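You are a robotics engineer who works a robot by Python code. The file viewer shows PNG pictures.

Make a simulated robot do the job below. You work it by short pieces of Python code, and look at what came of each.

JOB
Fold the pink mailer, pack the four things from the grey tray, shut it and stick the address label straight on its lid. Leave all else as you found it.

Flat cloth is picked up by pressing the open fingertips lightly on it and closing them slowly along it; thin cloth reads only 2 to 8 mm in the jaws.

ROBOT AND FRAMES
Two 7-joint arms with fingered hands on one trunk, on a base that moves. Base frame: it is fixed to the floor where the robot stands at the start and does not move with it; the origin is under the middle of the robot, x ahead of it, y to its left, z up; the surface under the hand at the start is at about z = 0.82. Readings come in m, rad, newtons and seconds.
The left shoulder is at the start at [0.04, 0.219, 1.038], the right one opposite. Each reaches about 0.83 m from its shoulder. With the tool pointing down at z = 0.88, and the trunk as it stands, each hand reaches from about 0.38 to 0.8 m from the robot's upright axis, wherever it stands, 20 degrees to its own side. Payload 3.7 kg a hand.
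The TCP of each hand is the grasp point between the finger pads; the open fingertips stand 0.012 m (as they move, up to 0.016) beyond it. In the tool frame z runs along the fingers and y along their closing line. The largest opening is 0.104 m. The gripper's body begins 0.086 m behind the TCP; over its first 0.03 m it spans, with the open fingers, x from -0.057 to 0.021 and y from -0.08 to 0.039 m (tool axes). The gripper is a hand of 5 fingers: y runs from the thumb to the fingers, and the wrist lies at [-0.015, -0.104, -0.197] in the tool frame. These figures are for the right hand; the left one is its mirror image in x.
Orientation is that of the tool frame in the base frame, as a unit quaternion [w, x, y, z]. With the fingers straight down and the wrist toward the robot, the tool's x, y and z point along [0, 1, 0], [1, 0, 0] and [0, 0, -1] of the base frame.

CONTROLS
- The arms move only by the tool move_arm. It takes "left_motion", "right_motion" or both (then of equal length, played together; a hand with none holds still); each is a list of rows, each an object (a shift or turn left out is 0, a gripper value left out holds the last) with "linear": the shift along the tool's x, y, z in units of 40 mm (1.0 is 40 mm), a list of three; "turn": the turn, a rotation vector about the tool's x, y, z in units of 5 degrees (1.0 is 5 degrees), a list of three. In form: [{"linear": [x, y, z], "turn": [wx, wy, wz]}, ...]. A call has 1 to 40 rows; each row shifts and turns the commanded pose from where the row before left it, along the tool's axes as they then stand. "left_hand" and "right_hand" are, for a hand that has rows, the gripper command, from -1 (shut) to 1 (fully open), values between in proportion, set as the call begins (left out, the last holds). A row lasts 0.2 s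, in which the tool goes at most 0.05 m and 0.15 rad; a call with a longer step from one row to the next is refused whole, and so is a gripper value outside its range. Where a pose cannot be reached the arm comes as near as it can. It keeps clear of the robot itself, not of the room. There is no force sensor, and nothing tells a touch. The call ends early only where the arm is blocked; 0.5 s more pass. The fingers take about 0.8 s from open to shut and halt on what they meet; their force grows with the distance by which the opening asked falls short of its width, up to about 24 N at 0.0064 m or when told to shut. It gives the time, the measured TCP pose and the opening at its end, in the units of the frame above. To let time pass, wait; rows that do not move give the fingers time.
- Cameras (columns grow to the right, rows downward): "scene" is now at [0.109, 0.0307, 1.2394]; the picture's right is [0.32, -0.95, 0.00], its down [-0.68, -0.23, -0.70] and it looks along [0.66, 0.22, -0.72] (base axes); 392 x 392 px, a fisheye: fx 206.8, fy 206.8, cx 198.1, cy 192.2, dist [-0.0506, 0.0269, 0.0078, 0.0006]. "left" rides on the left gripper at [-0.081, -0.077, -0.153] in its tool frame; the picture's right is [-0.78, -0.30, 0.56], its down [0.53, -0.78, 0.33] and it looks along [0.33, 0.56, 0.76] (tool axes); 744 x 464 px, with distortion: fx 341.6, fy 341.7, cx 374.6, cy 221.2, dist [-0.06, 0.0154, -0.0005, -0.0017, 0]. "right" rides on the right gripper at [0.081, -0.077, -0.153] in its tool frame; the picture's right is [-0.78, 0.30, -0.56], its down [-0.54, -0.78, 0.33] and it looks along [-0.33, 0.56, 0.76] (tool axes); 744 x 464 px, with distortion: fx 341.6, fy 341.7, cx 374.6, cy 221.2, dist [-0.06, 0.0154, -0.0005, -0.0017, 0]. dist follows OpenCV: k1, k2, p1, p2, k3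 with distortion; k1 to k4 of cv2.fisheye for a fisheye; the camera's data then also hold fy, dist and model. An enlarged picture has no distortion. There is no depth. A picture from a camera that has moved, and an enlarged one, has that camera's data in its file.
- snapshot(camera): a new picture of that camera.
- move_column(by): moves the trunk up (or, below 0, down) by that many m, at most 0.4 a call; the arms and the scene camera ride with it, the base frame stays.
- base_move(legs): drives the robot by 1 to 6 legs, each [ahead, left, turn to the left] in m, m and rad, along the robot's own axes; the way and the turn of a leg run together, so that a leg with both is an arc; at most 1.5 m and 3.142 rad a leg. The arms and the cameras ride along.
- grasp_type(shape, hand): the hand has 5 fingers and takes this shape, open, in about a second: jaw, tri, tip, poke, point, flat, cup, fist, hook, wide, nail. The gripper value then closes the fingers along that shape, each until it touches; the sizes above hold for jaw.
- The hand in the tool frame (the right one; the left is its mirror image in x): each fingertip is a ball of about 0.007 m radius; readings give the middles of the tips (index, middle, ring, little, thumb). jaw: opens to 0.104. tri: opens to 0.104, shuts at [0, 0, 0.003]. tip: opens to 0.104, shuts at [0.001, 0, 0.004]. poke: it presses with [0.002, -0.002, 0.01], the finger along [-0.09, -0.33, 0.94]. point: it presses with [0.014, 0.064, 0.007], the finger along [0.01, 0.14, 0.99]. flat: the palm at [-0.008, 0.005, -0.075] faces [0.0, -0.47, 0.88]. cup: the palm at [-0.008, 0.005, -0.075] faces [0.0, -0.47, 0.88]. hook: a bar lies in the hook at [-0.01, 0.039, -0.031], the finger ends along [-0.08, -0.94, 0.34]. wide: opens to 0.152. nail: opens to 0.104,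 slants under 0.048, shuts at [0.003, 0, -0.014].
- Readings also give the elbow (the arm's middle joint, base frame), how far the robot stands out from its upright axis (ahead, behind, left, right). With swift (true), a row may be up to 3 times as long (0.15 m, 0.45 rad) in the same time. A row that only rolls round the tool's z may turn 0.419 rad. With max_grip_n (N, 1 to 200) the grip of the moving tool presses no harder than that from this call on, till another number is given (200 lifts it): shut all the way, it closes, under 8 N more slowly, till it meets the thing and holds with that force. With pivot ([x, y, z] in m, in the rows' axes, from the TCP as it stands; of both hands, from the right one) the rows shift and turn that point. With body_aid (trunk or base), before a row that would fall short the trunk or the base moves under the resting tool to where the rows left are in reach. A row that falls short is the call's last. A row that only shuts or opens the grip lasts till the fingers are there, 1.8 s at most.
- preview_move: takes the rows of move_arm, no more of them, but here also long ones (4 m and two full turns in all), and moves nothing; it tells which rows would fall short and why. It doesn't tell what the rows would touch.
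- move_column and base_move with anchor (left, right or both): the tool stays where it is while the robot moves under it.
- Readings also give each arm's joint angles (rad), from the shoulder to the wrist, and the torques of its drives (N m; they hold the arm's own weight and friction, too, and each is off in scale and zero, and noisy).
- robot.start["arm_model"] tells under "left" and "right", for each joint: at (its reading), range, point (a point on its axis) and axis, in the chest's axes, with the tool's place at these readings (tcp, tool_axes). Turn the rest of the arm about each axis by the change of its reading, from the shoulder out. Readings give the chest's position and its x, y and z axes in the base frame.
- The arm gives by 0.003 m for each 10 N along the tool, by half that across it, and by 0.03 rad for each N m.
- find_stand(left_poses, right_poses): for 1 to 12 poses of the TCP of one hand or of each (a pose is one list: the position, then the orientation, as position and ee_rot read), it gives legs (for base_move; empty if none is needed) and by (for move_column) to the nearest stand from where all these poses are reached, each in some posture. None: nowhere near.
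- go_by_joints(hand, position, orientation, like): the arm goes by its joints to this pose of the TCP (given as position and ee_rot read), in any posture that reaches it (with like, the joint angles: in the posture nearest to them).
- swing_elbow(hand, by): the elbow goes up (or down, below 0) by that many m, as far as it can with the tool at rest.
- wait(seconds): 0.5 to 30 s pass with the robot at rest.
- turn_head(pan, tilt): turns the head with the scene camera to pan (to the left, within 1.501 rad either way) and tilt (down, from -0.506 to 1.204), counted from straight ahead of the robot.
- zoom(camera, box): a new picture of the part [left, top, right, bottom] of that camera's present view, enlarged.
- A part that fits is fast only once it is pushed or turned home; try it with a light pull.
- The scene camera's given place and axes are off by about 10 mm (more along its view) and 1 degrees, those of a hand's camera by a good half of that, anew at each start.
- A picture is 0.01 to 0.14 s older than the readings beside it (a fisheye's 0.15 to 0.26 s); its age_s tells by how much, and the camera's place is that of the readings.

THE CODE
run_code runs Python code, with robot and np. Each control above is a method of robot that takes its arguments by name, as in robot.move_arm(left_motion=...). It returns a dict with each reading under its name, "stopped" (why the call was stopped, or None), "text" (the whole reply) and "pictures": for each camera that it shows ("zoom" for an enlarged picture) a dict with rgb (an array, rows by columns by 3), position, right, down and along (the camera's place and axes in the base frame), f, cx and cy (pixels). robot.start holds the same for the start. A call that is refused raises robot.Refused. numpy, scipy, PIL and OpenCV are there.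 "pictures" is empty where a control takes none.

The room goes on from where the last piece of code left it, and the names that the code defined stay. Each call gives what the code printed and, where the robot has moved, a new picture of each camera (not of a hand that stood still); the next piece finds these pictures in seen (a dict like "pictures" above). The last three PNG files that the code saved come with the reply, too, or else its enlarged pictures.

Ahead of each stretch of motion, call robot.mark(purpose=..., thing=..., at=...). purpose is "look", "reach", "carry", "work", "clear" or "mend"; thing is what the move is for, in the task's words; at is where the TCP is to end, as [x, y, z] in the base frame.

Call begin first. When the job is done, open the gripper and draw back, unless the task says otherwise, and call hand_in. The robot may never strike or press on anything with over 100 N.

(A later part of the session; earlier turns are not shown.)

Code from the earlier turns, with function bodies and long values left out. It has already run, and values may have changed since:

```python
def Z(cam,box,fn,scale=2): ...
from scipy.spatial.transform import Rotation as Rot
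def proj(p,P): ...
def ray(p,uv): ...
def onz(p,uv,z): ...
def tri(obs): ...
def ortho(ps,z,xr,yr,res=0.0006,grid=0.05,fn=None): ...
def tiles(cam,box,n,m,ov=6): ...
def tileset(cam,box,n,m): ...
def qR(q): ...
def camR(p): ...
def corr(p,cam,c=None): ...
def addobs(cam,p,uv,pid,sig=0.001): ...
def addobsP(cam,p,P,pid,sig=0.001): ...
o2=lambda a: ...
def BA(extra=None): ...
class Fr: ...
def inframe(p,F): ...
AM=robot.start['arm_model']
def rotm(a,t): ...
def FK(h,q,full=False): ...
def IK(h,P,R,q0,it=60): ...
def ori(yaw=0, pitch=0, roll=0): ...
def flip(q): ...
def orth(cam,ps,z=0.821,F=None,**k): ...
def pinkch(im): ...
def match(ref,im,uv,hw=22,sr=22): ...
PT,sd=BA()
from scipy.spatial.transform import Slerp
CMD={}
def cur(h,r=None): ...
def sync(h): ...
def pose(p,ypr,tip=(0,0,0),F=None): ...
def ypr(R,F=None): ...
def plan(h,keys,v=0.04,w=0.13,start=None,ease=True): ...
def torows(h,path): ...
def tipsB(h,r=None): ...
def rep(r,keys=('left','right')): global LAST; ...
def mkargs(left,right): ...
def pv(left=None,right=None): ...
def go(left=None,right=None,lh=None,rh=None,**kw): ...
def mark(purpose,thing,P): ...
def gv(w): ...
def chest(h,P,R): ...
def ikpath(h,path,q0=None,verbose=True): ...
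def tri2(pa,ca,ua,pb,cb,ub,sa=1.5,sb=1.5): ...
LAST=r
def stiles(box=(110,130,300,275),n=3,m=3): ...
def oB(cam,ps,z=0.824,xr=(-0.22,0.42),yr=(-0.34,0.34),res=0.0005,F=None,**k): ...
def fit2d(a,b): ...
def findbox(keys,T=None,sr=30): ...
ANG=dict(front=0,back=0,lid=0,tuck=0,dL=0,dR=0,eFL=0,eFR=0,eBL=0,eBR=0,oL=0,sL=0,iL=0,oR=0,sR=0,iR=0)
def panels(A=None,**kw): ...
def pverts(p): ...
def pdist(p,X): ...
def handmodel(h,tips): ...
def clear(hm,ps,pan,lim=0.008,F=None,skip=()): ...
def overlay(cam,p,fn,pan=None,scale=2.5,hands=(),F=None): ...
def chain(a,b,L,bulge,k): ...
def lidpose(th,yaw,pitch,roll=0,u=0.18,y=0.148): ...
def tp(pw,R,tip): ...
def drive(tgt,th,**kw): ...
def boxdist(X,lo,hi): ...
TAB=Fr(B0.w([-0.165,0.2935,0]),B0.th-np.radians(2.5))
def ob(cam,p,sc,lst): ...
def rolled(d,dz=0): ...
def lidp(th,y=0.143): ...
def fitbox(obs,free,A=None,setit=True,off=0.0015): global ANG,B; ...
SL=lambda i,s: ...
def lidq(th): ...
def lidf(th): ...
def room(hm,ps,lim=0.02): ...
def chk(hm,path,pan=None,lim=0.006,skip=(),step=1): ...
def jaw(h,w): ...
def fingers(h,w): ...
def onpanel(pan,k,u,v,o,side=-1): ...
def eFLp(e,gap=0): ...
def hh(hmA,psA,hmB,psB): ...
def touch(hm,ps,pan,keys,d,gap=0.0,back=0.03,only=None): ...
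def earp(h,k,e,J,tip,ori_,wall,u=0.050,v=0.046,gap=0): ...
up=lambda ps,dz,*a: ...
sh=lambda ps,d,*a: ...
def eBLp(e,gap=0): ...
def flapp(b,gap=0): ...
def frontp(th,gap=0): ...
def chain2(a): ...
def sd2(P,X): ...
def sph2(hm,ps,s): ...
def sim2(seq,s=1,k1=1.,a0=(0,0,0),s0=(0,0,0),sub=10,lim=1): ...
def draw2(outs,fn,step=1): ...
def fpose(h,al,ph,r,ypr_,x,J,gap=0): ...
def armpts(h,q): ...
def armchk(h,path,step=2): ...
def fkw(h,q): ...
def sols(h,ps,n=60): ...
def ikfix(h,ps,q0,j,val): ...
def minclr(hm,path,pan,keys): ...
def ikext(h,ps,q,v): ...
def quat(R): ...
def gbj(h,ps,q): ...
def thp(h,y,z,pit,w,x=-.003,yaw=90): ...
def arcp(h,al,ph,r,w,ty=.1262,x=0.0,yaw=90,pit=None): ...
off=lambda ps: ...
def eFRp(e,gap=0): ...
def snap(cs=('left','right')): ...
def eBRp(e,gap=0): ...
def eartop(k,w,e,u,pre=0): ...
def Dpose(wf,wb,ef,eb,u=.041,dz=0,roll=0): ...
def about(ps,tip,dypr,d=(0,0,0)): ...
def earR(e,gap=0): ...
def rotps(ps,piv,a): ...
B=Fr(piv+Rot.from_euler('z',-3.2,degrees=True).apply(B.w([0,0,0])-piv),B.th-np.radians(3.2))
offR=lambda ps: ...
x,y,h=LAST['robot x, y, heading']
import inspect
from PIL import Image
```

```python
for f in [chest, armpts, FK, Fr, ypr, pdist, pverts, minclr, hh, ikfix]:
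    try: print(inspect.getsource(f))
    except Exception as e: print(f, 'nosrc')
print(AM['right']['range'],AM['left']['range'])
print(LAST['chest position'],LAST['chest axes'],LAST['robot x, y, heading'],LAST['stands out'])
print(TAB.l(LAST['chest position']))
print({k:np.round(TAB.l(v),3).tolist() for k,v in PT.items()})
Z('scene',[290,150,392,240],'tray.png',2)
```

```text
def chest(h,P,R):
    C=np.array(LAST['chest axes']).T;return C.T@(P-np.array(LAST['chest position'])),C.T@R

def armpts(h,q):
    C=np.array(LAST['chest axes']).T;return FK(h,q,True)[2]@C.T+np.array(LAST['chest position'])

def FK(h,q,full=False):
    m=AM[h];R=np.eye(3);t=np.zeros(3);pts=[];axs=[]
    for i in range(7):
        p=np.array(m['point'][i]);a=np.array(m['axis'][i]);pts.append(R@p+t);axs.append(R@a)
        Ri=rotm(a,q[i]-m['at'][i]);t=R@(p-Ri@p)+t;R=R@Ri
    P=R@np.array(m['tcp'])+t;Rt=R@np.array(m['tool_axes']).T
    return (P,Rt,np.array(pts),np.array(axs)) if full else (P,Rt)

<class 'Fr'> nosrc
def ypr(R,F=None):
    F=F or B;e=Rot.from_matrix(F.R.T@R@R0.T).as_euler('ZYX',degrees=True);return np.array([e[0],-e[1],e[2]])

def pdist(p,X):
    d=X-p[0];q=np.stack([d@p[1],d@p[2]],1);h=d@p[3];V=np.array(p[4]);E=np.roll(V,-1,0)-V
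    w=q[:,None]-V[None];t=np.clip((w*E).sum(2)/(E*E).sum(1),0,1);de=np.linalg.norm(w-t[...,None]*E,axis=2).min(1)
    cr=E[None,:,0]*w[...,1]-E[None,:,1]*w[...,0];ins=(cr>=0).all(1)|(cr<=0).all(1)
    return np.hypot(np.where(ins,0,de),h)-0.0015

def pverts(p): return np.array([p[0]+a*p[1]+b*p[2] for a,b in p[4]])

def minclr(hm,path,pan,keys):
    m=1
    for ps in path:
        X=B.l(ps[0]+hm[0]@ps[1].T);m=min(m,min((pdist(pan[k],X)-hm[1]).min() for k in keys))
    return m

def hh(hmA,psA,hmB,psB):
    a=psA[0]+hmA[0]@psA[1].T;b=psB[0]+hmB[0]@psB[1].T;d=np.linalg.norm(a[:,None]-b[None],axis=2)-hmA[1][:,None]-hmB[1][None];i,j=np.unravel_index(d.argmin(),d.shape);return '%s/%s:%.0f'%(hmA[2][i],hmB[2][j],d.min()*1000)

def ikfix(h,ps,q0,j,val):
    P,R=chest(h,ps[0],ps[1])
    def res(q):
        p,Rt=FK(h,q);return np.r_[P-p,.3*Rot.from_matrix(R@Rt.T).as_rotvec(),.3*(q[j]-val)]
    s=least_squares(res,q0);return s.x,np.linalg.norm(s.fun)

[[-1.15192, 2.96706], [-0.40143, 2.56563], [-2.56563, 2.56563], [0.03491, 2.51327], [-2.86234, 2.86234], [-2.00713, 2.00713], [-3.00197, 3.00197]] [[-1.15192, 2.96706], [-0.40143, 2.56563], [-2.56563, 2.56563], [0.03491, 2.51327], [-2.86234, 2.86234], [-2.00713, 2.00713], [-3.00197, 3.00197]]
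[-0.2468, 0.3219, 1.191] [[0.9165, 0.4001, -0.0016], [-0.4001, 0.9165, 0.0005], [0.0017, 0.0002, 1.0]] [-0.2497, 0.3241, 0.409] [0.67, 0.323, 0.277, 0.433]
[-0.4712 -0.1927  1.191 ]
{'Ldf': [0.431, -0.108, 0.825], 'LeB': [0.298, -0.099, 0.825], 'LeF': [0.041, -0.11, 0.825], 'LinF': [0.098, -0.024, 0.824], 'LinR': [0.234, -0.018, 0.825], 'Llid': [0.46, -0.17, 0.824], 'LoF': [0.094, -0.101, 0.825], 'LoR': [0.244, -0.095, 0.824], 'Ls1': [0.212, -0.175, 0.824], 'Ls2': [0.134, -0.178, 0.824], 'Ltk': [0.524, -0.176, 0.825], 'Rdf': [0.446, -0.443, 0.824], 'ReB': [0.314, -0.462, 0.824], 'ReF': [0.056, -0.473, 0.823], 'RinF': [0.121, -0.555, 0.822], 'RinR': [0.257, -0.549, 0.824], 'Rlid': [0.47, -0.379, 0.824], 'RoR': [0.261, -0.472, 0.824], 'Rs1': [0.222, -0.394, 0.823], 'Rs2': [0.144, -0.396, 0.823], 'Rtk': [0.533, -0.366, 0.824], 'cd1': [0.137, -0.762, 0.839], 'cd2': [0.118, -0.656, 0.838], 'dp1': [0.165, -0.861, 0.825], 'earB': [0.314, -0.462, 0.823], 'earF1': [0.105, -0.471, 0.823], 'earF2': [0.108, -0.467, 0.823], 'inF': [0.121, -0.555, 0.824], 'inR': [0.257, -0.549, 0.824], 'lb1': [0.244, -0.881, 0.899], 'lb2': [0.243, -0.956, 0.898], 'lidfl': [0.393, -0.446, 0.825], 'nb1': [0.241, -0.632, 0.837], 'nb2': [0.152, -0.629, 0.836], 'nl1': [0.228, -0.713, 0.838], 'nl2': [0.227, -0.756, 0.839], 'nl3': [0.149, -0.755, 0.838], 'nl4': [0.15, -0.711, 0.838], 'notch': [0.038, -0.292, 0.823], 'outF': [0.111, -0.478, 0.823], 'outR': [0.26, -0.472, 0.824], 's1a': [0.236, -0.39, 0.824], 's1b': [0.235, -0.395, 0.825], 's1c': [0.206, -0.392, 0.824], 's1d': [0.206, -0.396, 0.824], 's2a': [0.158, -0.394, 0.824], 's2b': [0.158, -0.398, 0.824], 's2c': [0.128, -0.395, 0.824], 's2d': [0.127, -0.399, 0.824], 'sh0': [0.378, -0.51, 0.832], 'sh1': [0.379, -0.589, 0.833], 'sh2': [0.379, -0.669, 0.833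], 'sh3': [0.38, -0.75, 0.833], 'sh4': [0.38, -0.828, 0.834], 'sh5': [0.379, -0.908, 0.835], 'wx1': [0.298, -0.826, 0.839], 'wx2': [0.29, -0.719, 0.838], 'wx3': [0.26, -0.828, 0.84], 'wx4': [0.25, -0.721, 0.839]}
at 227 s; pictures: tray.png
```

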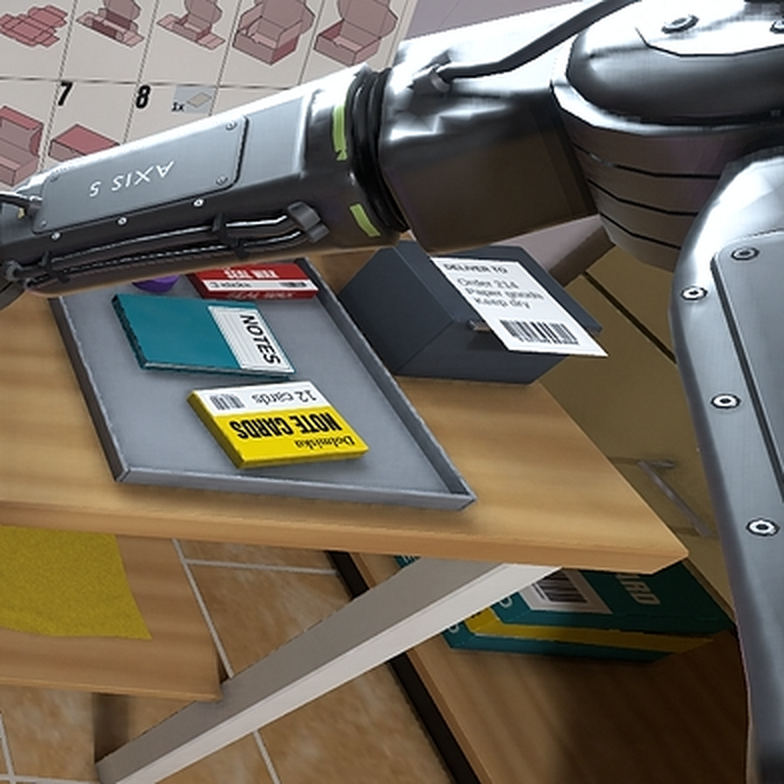

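```python
def chestat(h,ps,stand,cz=None):
    c=TAB.w([stand[0],stand[1],0]);c[2]=cz or LAST['chest position'][2];C=Rot.from_euler('z',TAB.th+np.radians(stand[2])).as_matrix()
    return C.T@(ps[0]-c),C.T@ps[1]
def ikst(h,ps,stand,q,cz=None,it=30):
    q,e,mg,pts=IK(h,*chestat(h,ps,stand,cz),q,it);return q,e,mg
def boxfr(x,y,yaw): 
    p=TAB.w([x,y,0]);p[2]=B.w([0,0,0])[2];return Fr(p,TAB.th+np.radians(yaw))
def carry(ps,F0,F1): return (F1.w(F0.l(ps[0])),F1.R@F0.R.T@ps[1])
S0=np.array([-0.472,-0.191,4.3]);b0=np.r_[TAB.l(B.w([0,0,0]))[:2],np.degrees(B.th-TAB.th)];print(b0)
for S1,b1 in[(np.array([-0.375,-0.40,0]),np.array([0.14,-0.33,0]))]:
    Q={}
    for h in('left','right'):
        q=np.array(LAST[h+'_joint angles']);s=[]
        for t in np.linspace(0,1,8):
            q,e,mg=ikst(h,CMD[h],S0+(S1-S0)*t,q);s.append('%s%.2f(j%d)'%('X' if e>.003 else '',mg.min(),mg.argmin()+1))
        print(h,s,np.round(q,2));s=[]
        for t in np.linspace(0,1,8):
            q,e,mg=ikst(h,carry(CMD[h],B,boxfr(*(b0+(b1-b0)*t))),S1,q);s.append('%s%.2f(j%d)'%('X' if e>.003 else '',mg.min(),mg.argmin()+1))
        print(h,s,np.round(q,2));Q[h]=q
    Bf=boxfr(*b1)
    def seq(h,lst,q,n=6):
        pr=carry(CMD[h],B,Bf)
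        for nm,ps in lst:
            sl=Slerp([0,1],Rot.from_matrix([pr[1],ps[1]]));w=9;we=0
            for t in np.linspace(0,1,n+1)[1:]:
                q,e,mg=ikst(h,(pr[0]+(ps[0]-pr[0])*t,sl(t).as_matrix()),S1,q);w=min(w,mg.min());we=max(we,e)
            print('  ',h,nm,'err %.3f worst %.2f end %.2f(j%d)'%(we,w,mg.min(),mg.argmin()+1),np.round(q,2));pr=ps
    seq('right',[('above',pose([0,-.15,.95],(70,0,0),F=Bf)),('out',pose([0.05,-.22,1.0],(10,0,50),F=Bf)),('behind flap',pose([.15,-.15,.99],(0,0,70),F=Bf)),('flap90',pose([.085,-.11,.99],(0,0,70),F=Bf)),('pinch',pose([.07,-.065,.99],(0,0,70),F=Bf)),
      ('nb',pose([.195,-.69,.835],(0,0,0),F=TAB)),('cards',pose([.09,-.715,.835],(10,0,0),F=TAB)),('wax',pose([.275,-.77,.835],(5,0,0),F=TAB)),('over',pose([-.04,-.03,.95],(0,15,0),F=Bf)),('in',pose([-.01,-.03,.835],(0,10,0),F=Bf)),('label',pose([.13,-.92,.9],(0,70,0),F=TAB))],Q['right'])
    seq('left',[('up',pose([-.02,.05,.95],(-70,0,0),F=Bf)),('out',pose([0.0,.22,1.0],(-10,0,-50),F=Bf)),('behind flap',pose([.15,.15,.99],(0,0,-70),F=Bf)),('flap90',pose([.085,.11,.99],(0,0,-70),F=Bf)),('pinch',pose([.07,.065,.99],(0,0,-70),F=Bf)),('tuck',pose([.13,.03,1.09],(0,0,-30),F=Bf)),('tuck2',pose([-.03,.0,.98],(0,40,0),F=Bf))],Q['left'])
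```

```text
[  0.0709  -0.1469 -15.2083]
left ['X0.00(j4)', '0.17(j4)', '0.48(j6)', '0.51(j6)', '0.53(j6)', '0.54(j6)', '0.53(j6)', '0.53(j6)'] [ 1.21  0.82 -1.56  1.1  -1.01  1.48  1.55]
left ['0.53(j6)', '0.57(j6)', '0.61(j6)', '0.65(j6)', '0.69(j6)', '0.73(j6)', '0.77(j6)', '0.80(j6)'] [ 1.21  0.47 -1.51  1.03 -1.07  1.2   2.01]
right ['0.21(j3)', '0.25(j3)', '0.20(j3)', '0.13(j3)', '0.09(j3)', '0.07(j3)', '0.07(j3)', '0.08(j3)'] [ 1.88 -0.18 -2.49  1.54  0.31  0.    1.8 ]
right ['0.08(j3)', '0.07(j3)', '0.08(j3)', '0.13(j3)', '0.24(j3)', '0.44(j3)', '0.66(j3)', '0.83(j3)'] [ 1.38  0.46 -1.74  1.23 -1.03  0.86  2.05]
   right above err 0.000 worst 0.29 end 0.29(j7) [ 1.57  0.66 -1.72  1.58 -1.32  0.82  2.72]
   right out err 0.000 worst 0.18 end 0.18(j3) [ 1.92  0.81 -2.38  1.52  0.15  0.38  2.61]
   right behind flap err 0.000 worst 0.24 end 0.52(j3) [ 1.52  0.56 -2.04  1.07  0.56  0.43  2.43]
   right flap90 err 0.000 worst 0.53 end 0.66(j3) [ 1.47  0.69 -1.9   1.46  0.86  0.16  1.99]
   right pinch err 0.000 worst 0.68 end 0.98(j3) [ 1.26  0.65 -1.59  1.53  1.18 -0.07  1.5 ]
   right nb err 0.000 worst 0.90 end 0.96(j4) [ 1.06  0.91 -1.34  1.55  0.79 -0.9   0.84]
   right cards err 0.000 worst 0.60 end 0.60(j4) [ 0.75  1.21 -1.13  1.91  0.79 -0.81  0.71]
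   right wax err 0.000 worst 0.73 end 0.91(j4) [ 1.02  0.72 -1.01  0.95  1.1  -0.83  0.07]
   right over err 0.000 worst 0.25 end 0.25(j6) [ 1.12  0.2  -1.39  1.91  0.25 -1.75  1.44]
   right in err 0.000 worst 0.31 end 0.55(j6) [ 0.94  0.18 -1.41  1.62  0.15 -1.46  1.4 ]
   right label err 0.046 worst 0.00 end 0.00(j7) [ 0.32  1.25 -1.11  1.29 -1.71 -1.1   3.  ]
   left up err 0.000 worst 0.32 end 0.32(j7) [ 1.51  0.81 -1.64  1.68 -1.35  0.87  2.68]
   left out err 0.000 worst 0.16 end 0.16(j7) [ 1.7   1.23 -2.    1.47 -0.41  0.71  2.84]
   left behind flap err 0.000 worst 0.23 end 0.36(j7) [ 1.43  0.71 -1.93  0.81  0.24  0.79  2.64]
   left flap90 err 0.000 worst 0.39 end 0.56(j7) [ 1.52  0.91 -2.01  1.33  0.39  0.49  2.45]
   left pinch err 0.000 worst 0.55 end 0.56(j3) [ 1.53  0.89 -2.01  1.47  0.54  0.35  2.29]
   left tuck err 0.195 worst 0.00 end 0.00(j3) [ 2.32  0.26 -2.57  1.38  0.16  0.32  3.  ]
   left tuck2 err 0.237 worst 0.00 end 0.27(j4) [ 0.92  0.58 -1.4   2.24 -0.33 -1.6   1.41]
at 227 s; pictures: none, as the robot has not moved
```

```python
C0={h:CMD[h] for h in CMD}
mark('reach','pink mailer',cur('right')[0])
r=drive(TAB.w([-0.378,-0.40,0]),TAB.th,anchor='both')
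print(r['text'][:500]);print(TAB.l(r['chest position']),np.degrees(r['robot x, y, heading'][2]-TAB.th))
for h in C0: print(h,np.round(B.l(cur(h)[0])-B.l(C0[h][0]),4))
print(tipsB('left'),tipsB('right'))
```

```text
leg [ 0.0863 -0.2123] -0.07564211286908301
t 227.4 stopped None
  left [-0.016   0.031   0.8355] [-89.2   1.4  -9.6] w 0.0503 jaw err mm [0.5 0.9 7. ] rot [-0.9 -4.4  0.3] 
    q [1.29, -0.14, -1.379, 0.019, -1.176, 1.587, 1.374] tq [7.74, -1.28, -0.68, 0.62, -1.05, -0.71, -0.28]
  right [ 0.0052 -0.1174  0.8555] [89.7  2.2 -0.4] w 0.0285 jaw err mm [-0.8 -0.9  0. ] rot [ 0.2 -0.4 -0.3] 
    q [1.833, 0.473, -2.515, 1.534, -0.141, 0.302, 1.756] tq [15.6, -0.95, 6.15, -1.4, 0.43, 0.16, 0.11]
chest [-0.5098 -0.1898  1.1935] 19.828715335465535
time_s: 227.4
left_position: [0.2324, 0.5725, 0.8355]
left_ee_rot: [0.016, 0.996, 0.04, -0.083]
left_grip_width: 0.0503
left_shape: jaw
left_fingertips: [[-0.0061, 0.0319, 0.0043], [0.0114, 0.0315, 0.0043], [0.0277, 0.0324, -0.0001], [0.0422, 0.0349, -0.0136], [-0.0009, -0.034, 0.0023]]
left_joint angles: [1.29, -0.14, -1.379, 0.019, -1.176, 1.587, 1.374]
left_joint torques: [7.74, -1.28, -0.68, 0.62, -1.05, -0.71, -0.28]
left_elbow: [-0.0009, 0.5963, 1.1115]
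right_position: [0.2637, 0.4258, 0.8
[-0.4708 -0.1962  1.1935] 4.620452718416079
right [-0.0008 -0.0009  0.    ]
left [0.0005 0.0009 0.007 ]
[[-0.0223 -0.001   0.8331]
 [-0.005  -0.0005  0.8302]
 [ 0.0118 -0.0011  0.8318]
 [ 0.0284 -0.0031  0.8428]
 [-0.0178  0.065   0.8325]] [[-0.0003 -0.0965  0.8517]
 [ 0.0165 -0.0967  0.8522]
 [ 0.0324 -0.0962  0.857 ]
 [ 0.0471 -0.0953  0.8697]
 [ 0.0051 -0.1397  0.8516]]
at 227 s; pictures: scene
```

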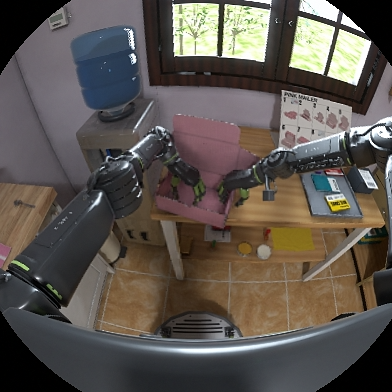

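```python
print(r['text'][500:])
```

```text
555]
right_ee_rot: [0.003, -0.031, 0.999, 0.019]
right_grip_width: 0.0285
right_shape: jaw
right_fingertips: [[0.0057, 0.0208, 0.0045], [-0.0111, 0.0207, 0.0042], [-0.027, 0.0214, -0.0005], [-0.0418, 0.0229, -0.013], [0.0, -0.0224, 0.0031]]
right_joint angles: [1.833, 0.473, -2.515, 1.534, -0.141, 0.302, 1.756]
right_joint torques: [15.6, -0.95, 6.15, -1.4, 0.43, 0.16, 0.11]
right_elbow: [0.1875, 0.1239, 1.253]
trunk travel left (down, up): [-0.43, 0.041]
robot x, y, heading: [-0.2491, 0.3146, 0.414]
stands out: [0.669, 0.322, 0.279, 0.432]
chest position: [-0.2453, 0.3187, 1.1935]
chest axes: [[0.9165, 0.4001, -0.0018], [-0.4001, 0.9165, 0.0011], [0.0021, -0.0002, 1.0]]
head pan, tilt: [0.0, 0.848]
cut short: leg 1
at 227 s; pictures: none, as the robot has not moved
```

```python
S0=np.array([-0.471,-0.196,4.6]);Sm=np.array([-0.385,-0.205,4.6]);S1=np.array([-0.378,-0.40,0])
for h in('left','right'):
    q=np.array(LAST[h+'_joint angles']);s=[]
    for a,b in((S0,Sm),(Sm,S1)):
      for t in np.linspace(0,1,6):
        q,e,mg=ikst(h,cur(h),a+(b-a)*t,q);s.append('%s%.2f(j%d)'%('X' if e>.003 else '',mg.min(),mg.argmin()+1))
    print(h,s,np.round(q,2))
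def leg(a,b):
    d=Rot.from_euler('z',-a[2],degrees=True).as_matrix()[:2,:2]@(b[:2]-a[:2]);dt=np.radians(b[2]-a[2])
    if abs(dt)>1e-3: d=np.linalg.solve(np.array([[np.sin(dt),-(1-np.cos(dt))],[1-np.cos(dt),np.sin(dt)]])/dt,d)
    return [float(d[0]),float(d[1]),float(dt)]
legs=[leg(S0,Sm),leg(Sm,S1)];print(legs)
mark('reach','pink mailer',cur('right')[0])
r=robot.base_move(legs=legs,anchor='both');CMD.update(C0);rep(r)
print(r['text'][-200:]);print(TAB.l(r['chest position']),np.degrees(r['robot x, y, heading'][2]-TAB.th))
print(tipsB('left'),tipsB('right'))
```

```text
left ['0.10(j4)', '0.53(j2)', '0.61(j6)', '0.67(j6)', '0.71(j6)', '0.75(j6)', '0.75(j6)', '0.73(j6)', '0.69(j6)', '0.66(j6)', '0.62(j6)', '0.57(j6)'] [ 1.19  0.87 -1.5   1.16 -1.02  1.43  1.53]
right ['0.18(j3)', '0.22(j3)', '0.19(j3)', '0.11(j3)', '0.03(j3)', 'X0.00(j3)', 'X0.00(j3)', '0.01(j3)', '0.05(j3)', '0.08(j3)', '0.10(j3)', '0.08(j3)'] [ 1.86 -0.17 -2.48  1.53  0.7  -0.01  1.4 ]
[[0.0850011932282775, -0.015868117398388067, 0.0], [-0.0008315620935382606, -0.1951762440557086, -0.08028514559173916]]
t 229.1 stopped None
  left [-0.0138  0.0296  0.8368] [-89.4   1.7  -9.7] w 0.0504 jaw err mm [ 2.7 -0.6  8.3] rot [-1.1 -4.3  0.1] 
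    q [1.292, -0.143, -1.375, 0.014, -1.175, 1.59, 1.368] tq [15.51, 0.53, 0.41, 0.9, -0.02, 0.08, -0.15]
  right [ 0.0056 -0.1174  0.8553] [89.7  2.2 -0.3] w 0.0285 jaw err mm [-0.4 -0.9 -0.2] rot [ 0.2 -0.3 -0.3] 
    q [1.836, 0.476, -2.517, 1.543, -0.143, 0.295, 1.756] tq [16.3, -0.9, 6.02, -1.22, 0.43, 0.05, 0.11]
671, 0.322, 0.279, 0.433]
chest position: [-0.2425, 0.32, 1.1925]
chest axes: [[0.9166, 0.3998, -0.0031], [-0.3998, 0.9166, 0.001], [0.0032, 0.0003, 1.0]]
head pan, tilt: [0.0, 0.848]
cut short: leg 1
[-0.4678 -0.1959  1.1925] 4.5631569389029965
[[-0.0202 -0.0025  0.8345]
 [-0.0032 -0.0048  0.8321]
 [ 0.0139 -0.0026  0.8332]
 [ 0.0304 -0.0046  0.8441]
 [-0.0145  0.0622  0.8328]] [[-0.     -0.0964  0.8516]
 [ 0.0168 -0.0966  0.8519]
 [ 0.0327 -0.0962  0.8567]
 [ 0.0474 -0.0952  0.8694]
 [ 0.0054 -0.1396  0.8514]]
at 229 s; pictures: scene
```

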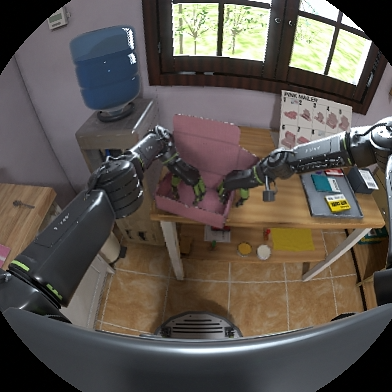

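```python
sync('left');sync('right')
P_=snap()
overlay('left',P_['left'],'ovl.png',scale=1.6);overlay('right',P_['right'],'ovr.png',scale=1.6)
```

```text
at 229 s; pictures: ovl.png, ovr.png
```

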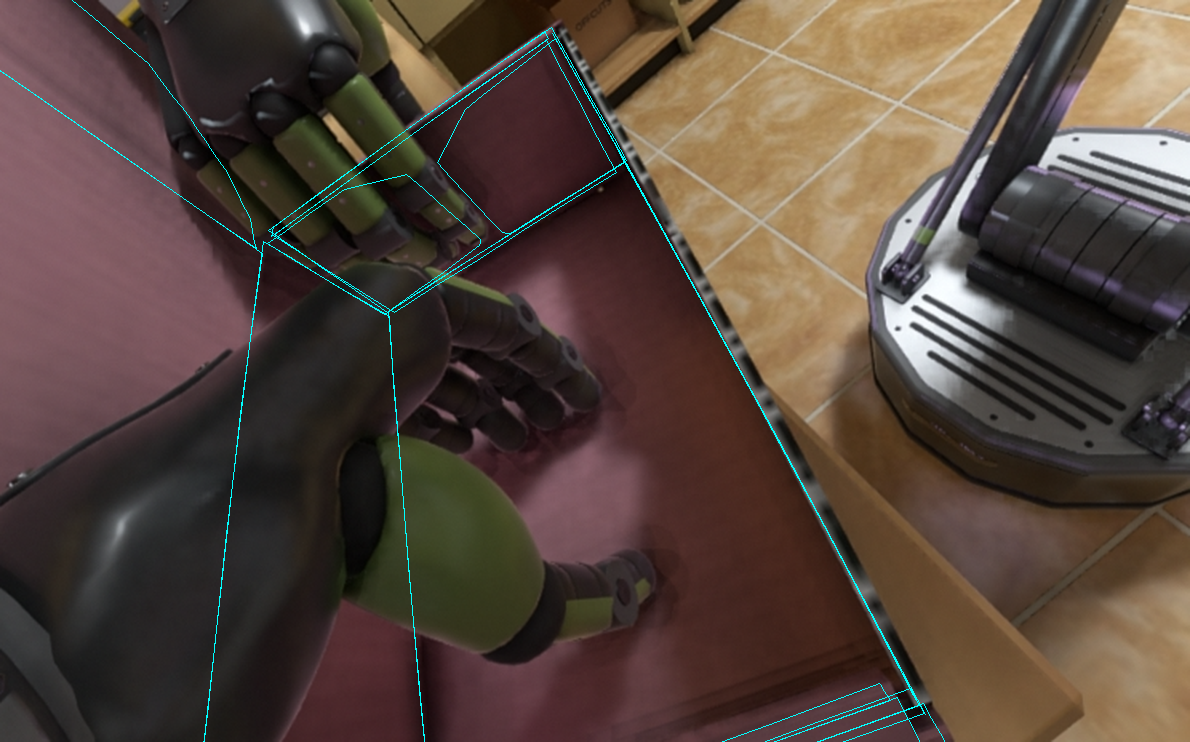

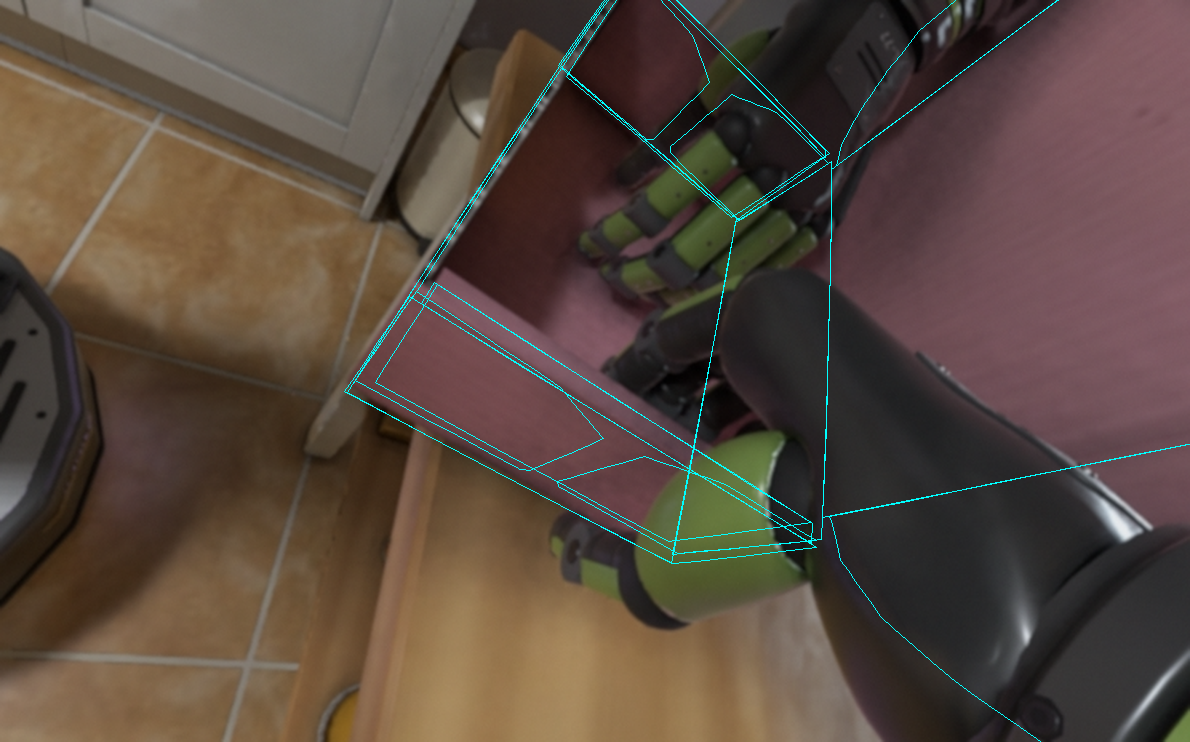

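```python
mark('carry','pink mailer',cur('right')[0]+TAB.R@np.array([0.09,-0.195,0]))
go(right=[sh(CMD['right'],[0,0.002,0])],rh=-1,max_grip_n=18)
print(LAST['right_grip_width'])
Rb=cur('right');B_old=B
if LAST['right_grip_width']<0.016:
    S0=np.r_[TAB.l(LAST['chest position'])[:2],np.degrees(LAST['robot x, y, heading'][2]-TAB.th)]
    r=robot.base_move(legs=[leg(S0,S0+[0.09,-0.195,0])]);rep(r)
    print(r['text'][-200:]);print(TAB.l(r['chest position']),np.degrees(r['robot x, y, heading'][2]-TAB.th))
    sync('left');sync('right');print(TAB.l(cur('right')[0]),TAB.l(Rb[0]))
```

```text
t 229.8 stopped None
  right [ 0.0055 -0.1142  0.8557] [89.7  2.2 -0.3] w 0.0122 jaw err mm [-0.1  1.2  0.4] rot [0. 0. 0.] 
    q [1.836, 0.471, -2.515, 1.545, -0.141, 0.291, 1.759] tq [15.35, -1.21, 5.76, -1.46, 0.38, 0.11, 0.11]
0.0122
t 233.7 stopped None
  left [ 0.1232 -0.133   0.8355] [-89.5   1.7  -9.8] w 0.0494 jaw err mm [ 137.  -162.6   -1.3] rot [-0.   0.1 -0.1] 
    q [1.292, -0.141, -1.375, 0.019, -1.176, 1.588, 1.374] tq [16.58, 0.08, 0.82, 1.03, 0.55, 0.21, -0.21]
  right [ 0.1417 -0.2775  0.8556] [89.6  2.3 -0.4] w 0.006 jaw err mm [ 136.1 -162.1    0.3] rot [ 0.1 -0.1 -0.1] 
    q [1.834, 0.473, -2.515, 1.543, -0.141, 0.293, 1.756] tq [16.39, -0.23, 6.07, -1.05, 0.41, 0.08, 0.14]
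stands out: [0.671, 0.321, 0.278, 0.433]
chest position: [-0.0961, 0.168, 1.1932]
chest axes: [[0.9172, 0.3983, -0.0037], [-0.3983, 0.9173, 0.0017], [0.004, -0.0001, 1.0]]
head pan, tilt: [0.0, 0.848]
[-0.3791 -0.3875  1.1932] 4.505861159389914
[ 0.1349 -0.4518  0.8556] [ 0.0463 -0.2585  0.8557]
at 234 s; pictures: scene, right, left
```

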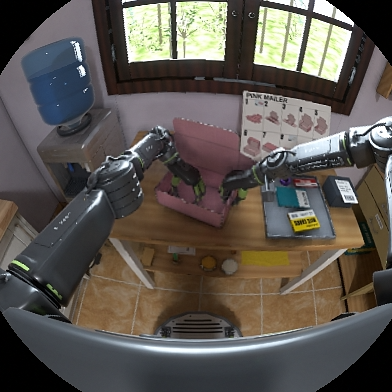

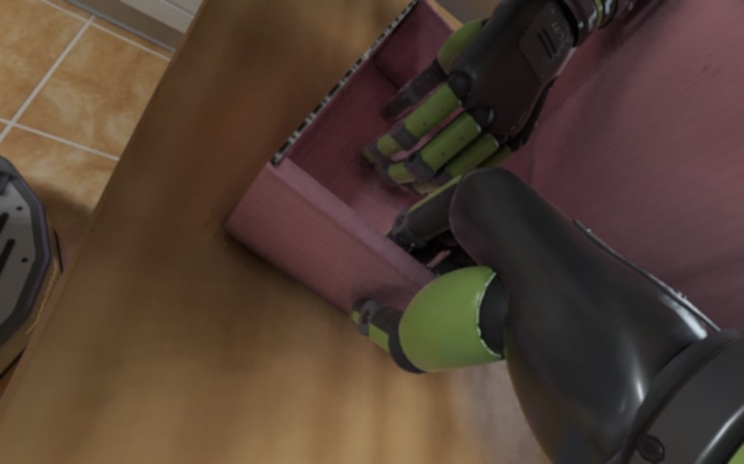

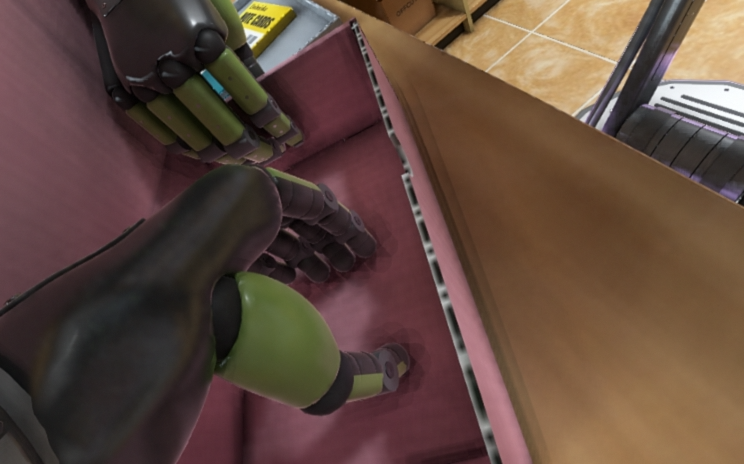

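```python
d=cur('right')[0]-Rb[0];d[2]=0
B=Fr(B_old.w([0,0,0])+d,B_old.th)
P_=snap()
fitbox(ob('left',P_['left'],1,[((352,22),'front',(.072,-.113,0))])+ob('right',P_['right'],1,[((274,163),'front',(.072,-.113,0)),((225,229),'oR',(0,-.075,-.0015)),((420,2),'front',(.072,.113,0))]),['x','y','th'])
print(TAB.l(B.w([0,0,0])),np.degrees(B.th-TAB.th))
overlay('left',P_['left'],'ovl.png',scale=1.6);overlay('right',P_['right'],'ovr.png',scale=1.6)
ps=Z('scene',[140,105,270,235],'sc.png',2);overlay('scene',ps,'ovs.png',scale=2.2)
rep(LAST)
```

```text
{'x': 12.4, 'y': 2.3, 'th': -6.8} res [2.6 0.1 2.3 3.5]
[ 0.1721 -0.3413  0.    ] -22.020419115306353
t 233.7 stopped None
  left [-0.0286  0.0248  0.8355] [-82.7   1.7  -9.8] w 0.0494 jaw err mm [0. 0. 0.] rot [0. 0. 0.] 
    q [1.292, -0.141, -1.375, 0.019, -1.176, 1.588, 1.374] tq [16.58, 0.08, 0.82, 1.03, 0.55, 0.21, -0.21]
  right [ 0.0069 -0.1164  0.8556] [96.4  2.3 -0.4] w 0.006 jaw err mm [0. 0. 0.] rot [0. 0. 0.] 
    q [1.834, 0.473, -2.515, 1.543, -0.141, 0.293, 1.756] tq [16.39, -0.23, 6.07, -1.05, 0.41, 0.08, 0.14]
at 234 s; pictures: ovr.png, sc.png, ovs.png
```

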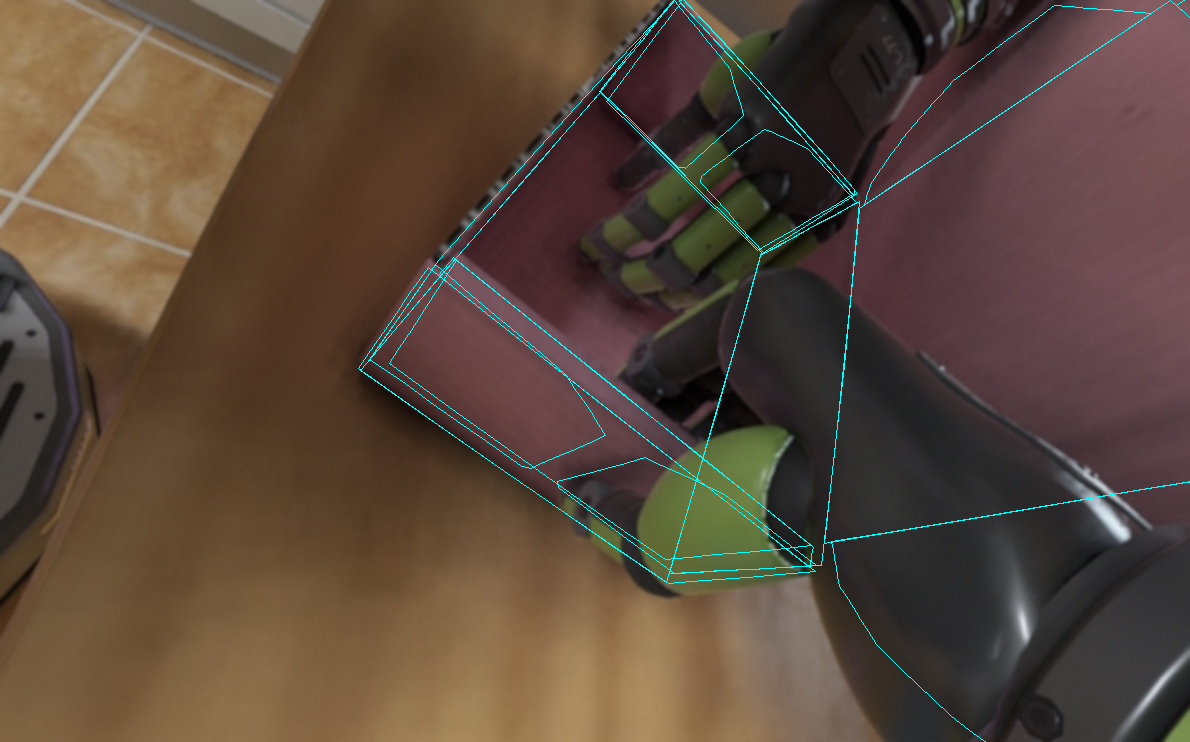

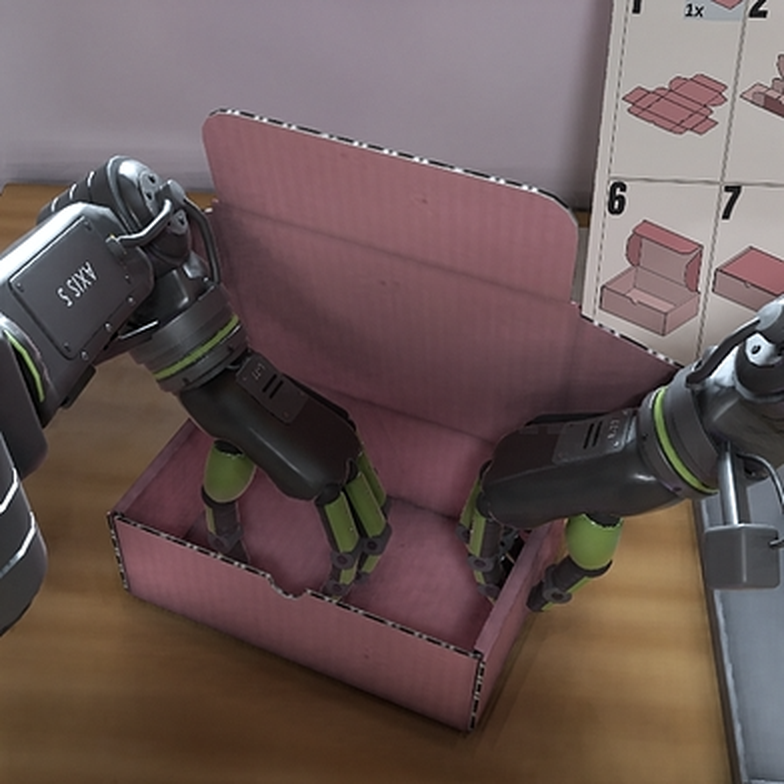

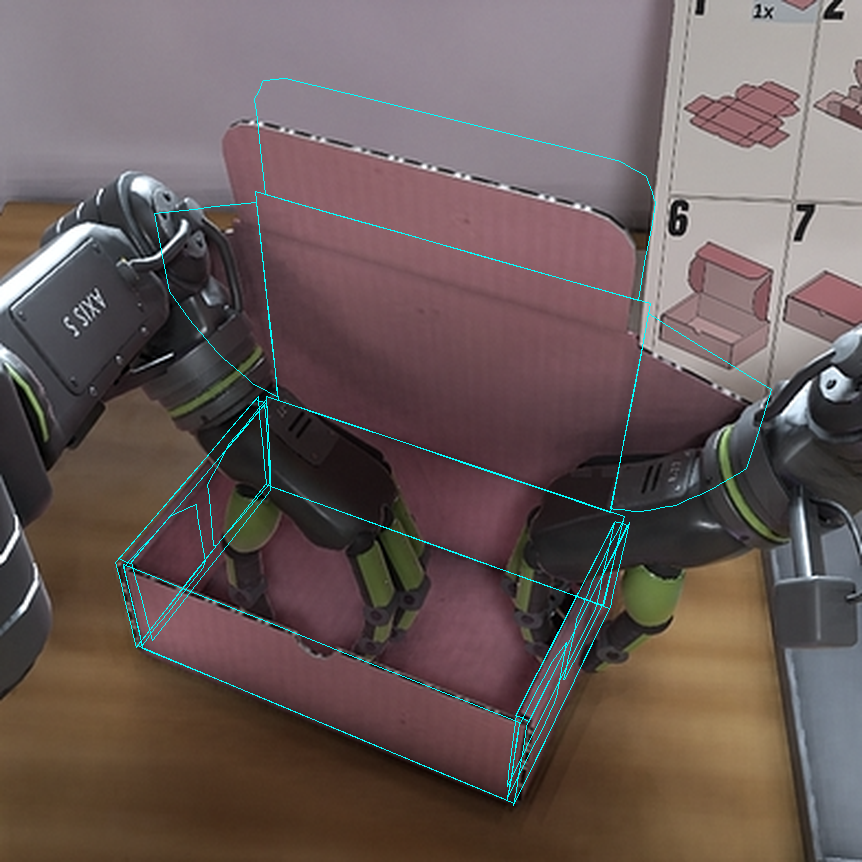

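```python
ANG['lid']=18
b0=np.r_[TAB.l(B.w([0,0,0]))[:2],np.degrees(B.th-TAB.th)];b1=np.array([0.142,-0.332,1.0])
n=8;wt=np.ones(n);wt[0]=wt[-1]=.5;ts=np.cumsum(wt)/wt.sum()
Lp=[];Rp=[]
for t in ts:
    F=boxfr(*(b0+(b1-b0)*t));Lp.append(carry(up(CMD['left'],0.003*min(1,3*t)),B,F));k=carry(CMD['right'],B,F);Rp.append(rotps(k,k[0],np.radians(-1.5*t)))
pv(Lp,Rp);ikpath('left',Lp);ikpath('right',Rp)
print(TAB.l(Rp[-1][0]),ypr(Rp[-1][1],TAB),TAB.l(Lp[-1][0]),ypr(Lp[-1][1],TAB))
```

```text
every row is in reach
left fingertips at the last pose, as now bent (base frame): [[0.35, 0.373, 0.838], [0.364, 0.381, 0.835], [0.38, 0.389, 0.837], [0.395, 0.394, 0.847], [0.325, 0.434, 0.836]]
right fingertips at the last pose, as now bent (base frame): [[0.415, 0.292, 0.852], [0.43, 0.298, 0.853], [0.446, 0.303, 0.856], [0.459, 0.309, 0.868], [0.428, 0.276, 0.853]]
left X0.00(j4) X0.00(j2) X0.00(j2) X0.00(j2) X0.00(j2) X0.00(j2) X0.00(j2) X0.00(j2)
right 0.18(j3) 0.37(j3) 0.56(j3) 0.72(j3) 0.84(j3) 0.92(j3) 0.99(j3) 0.97(j2)
[ 0.1509 -0.4483  0.8556] [95.8688  2.2814 -0.4128] [ 0.1129 -0.3077  0.8385] [-81.6792   1.6927  -9.8208]
at 234 s; pictures: scene
```

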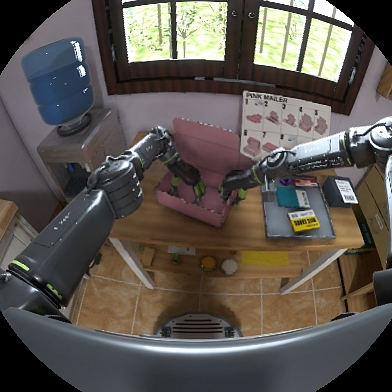

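```python
mark('carry','pink mailer',Rp[-1][0])
r=go(Lp,Rp)
B=boxfr(*b1)
P_=snap()
ps=Z('scene',[140,105,270,235],'sc.png',2);overlay('scene',ps,'ovs.png',scale=2.2)
```

```text
t 235.8 stopped None
  left [-0.0699  0.0084  0.8398] [-59.6   1.8  -9.6] w 0.0494 jaw err mm [-2.5 -0.5  1.3] rot [ 0.  -0.2  0. ] 
    q [1.168, 0.456, -1.405, 1.218, -1.271, 1.075, 2.243] tq [15.41, 1.02, 6.31, 2.1, 0.62, -0.36, -0.22]
  right [ 0.0198 -0.1076  0.8563] [117.9   2.5  -0.4] w 0.0052 jaw err mm [-0.7 -0.4  0.7] rot [ 0.2  0.1 -0. ] 
    q [1.663, 0.469, -2.258, 1.241, -0.387, 0.747, 1.613] tq [16.85, -0.33, 6.71, -0.69, 0.81, 0.26, 0.08]
at 236 s; pictures: scene, right, left, sc.png, ovs.png
```

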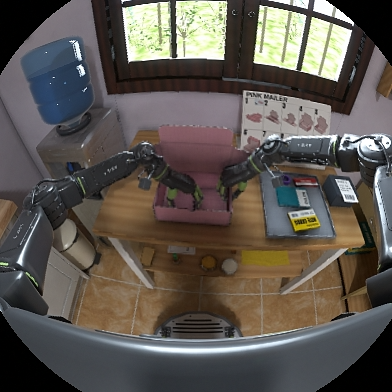

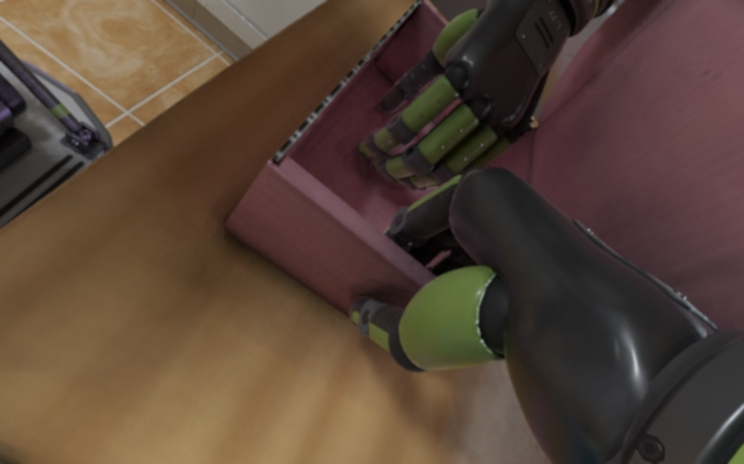

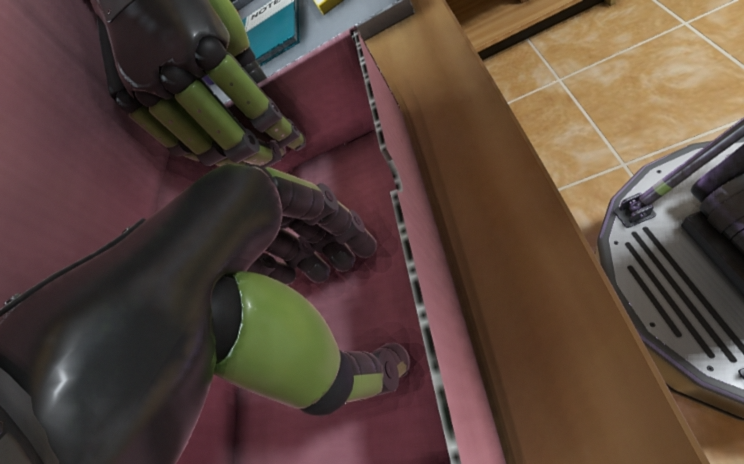

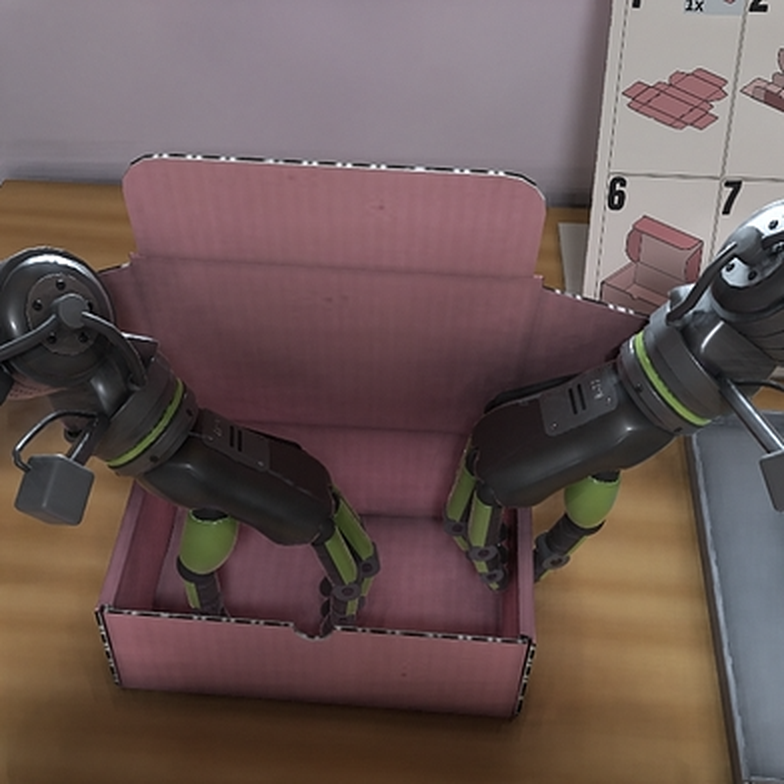

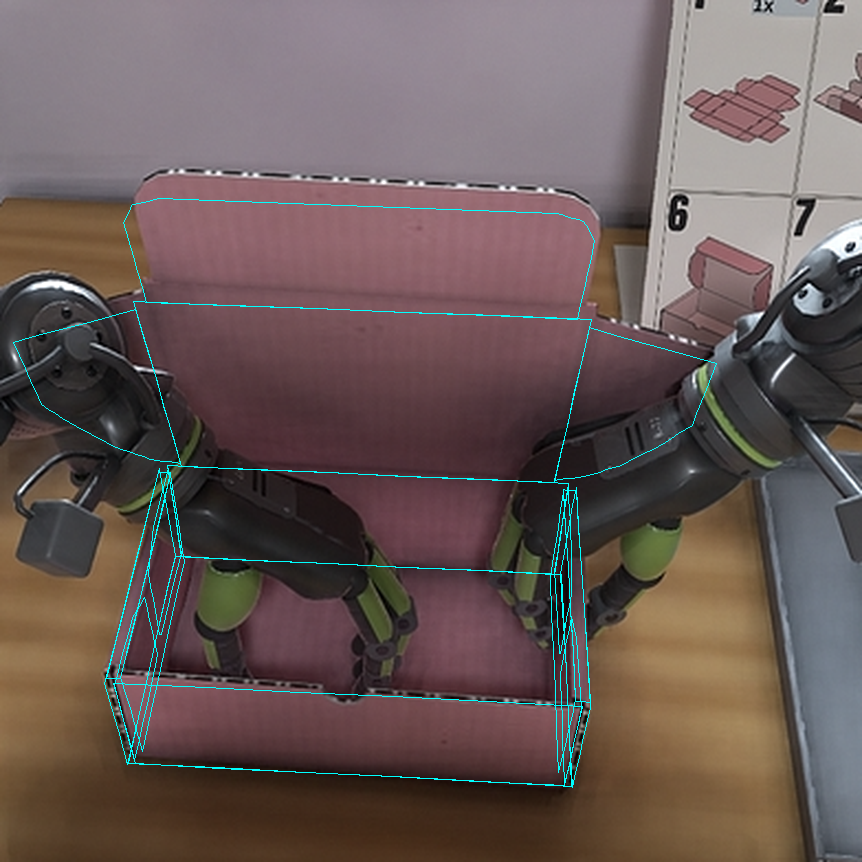

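```python
fitbox(ob('left',P_['left'],1,[((353,31),'front',(.072,-.113,0))])+ob('right',P_['right'],1,[((275,163),'front',(.072,-.113,0)),((226,229),'oR',(0,-.075,-.0015)),((421,2),'front',(.072,.113,0))])
 +ob('scene',ps,2,[((103,607),'front',(.072,.113,0)),((528,638),'front',(.072,-.113,0)),((120,686),'front',(0,.113,-.0015)),((514,718),'front',(0,-.113,-.0015)),((542,278),'lid',(.143,-.105,0))]),['x','y','th','lid','front'])
print(TAB.l(B.w([0,0,0])),np.degrees(B.th-TAB.th))
rep(LAST);print(tipsB('left'),tipsB('right'))
hL=handmodel('left',LAST['left_fingertips']);hR=handmodel('right',LAST['right_fingertips'])
print(clear(hL,cur('left'),panels(),0.02));print(clear(hR,cur('right'),panels(),0.02))
a=Z('left',[260,60,420,200],'zl.png',2)
overlay('left',P_['left'],'ovl.png',scale=1.6);overlay('right',P_['right'],'ovr.png',scale=1.6)
```

```text
{'x': 3.5, 'y': -0.8, 'th': -1.8, 'lid': 14.8, 'front': 90.4} res [2.4 0.7 3.5 2.3 1.2 1.8 1.4 2.3 0.2]
[ 0.1455 -0.3327  0.    ] -0.7912637065725907
t 235.8 stopped None
  left [-0.0354  0.025   0.8398] [-80.9   1.8  -9.6] w 0.0494 jaw err mm [-2.5  0.4  1.3] rot [-0.1 -0.2  0. ] 
    q [1.168, 0.456, -1.405, 1.218, -1.271, 1.075, 2.243] tq [15.41, 1.02, 6.31, 2.1, 0.62, -0.36, -0.22]
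  right [ 0.0063 -0.1156  0.8563] [96.7  2.5 -0.4] w 0.0052 jaw err mm [-0.8 -0.1  0.7] rot [ 0.2  0.  -0. ] 
    q [1.663, 0.469, -2.258, 1.241, -0.387, 0.747, 1.613] tq [16.85, -0.33, 6.71, -0.69, 0.81, 0.26, 0.08]
[[-0.0369 -0.0077  0.8376]
 [-0.0211 -0.0047  0.834 ]
 [-0.0032 -0.0028  0.8363]
 [ 0.0135 -0.0023  0.8472]
 [-0.0408  0.0571  0.8358]] [[-0.0017 -0.1062  0.8533]
 [ 0.0168 -0.1053  0.854 ]
 [ 0.034  -0.1037  0.8571]
 [ 0.0474 -0.1026  0.8694]
 [ 0.0077 -0.1243  0.8533]]
middle/floor:3 wrist/dL:4 thumb/floor:5 ring/floor:5 index/floor:7 wrist/lid:13 wrist/tuck:16
wrist/dR:-9 index/iR:-5 middle/iR:-4 palm/dR:-3 ring/iR:-2 thumb/oR:-1 little/iR:-1
at 236 s; pictures: zl.png, ovl.png, ovr.png
```

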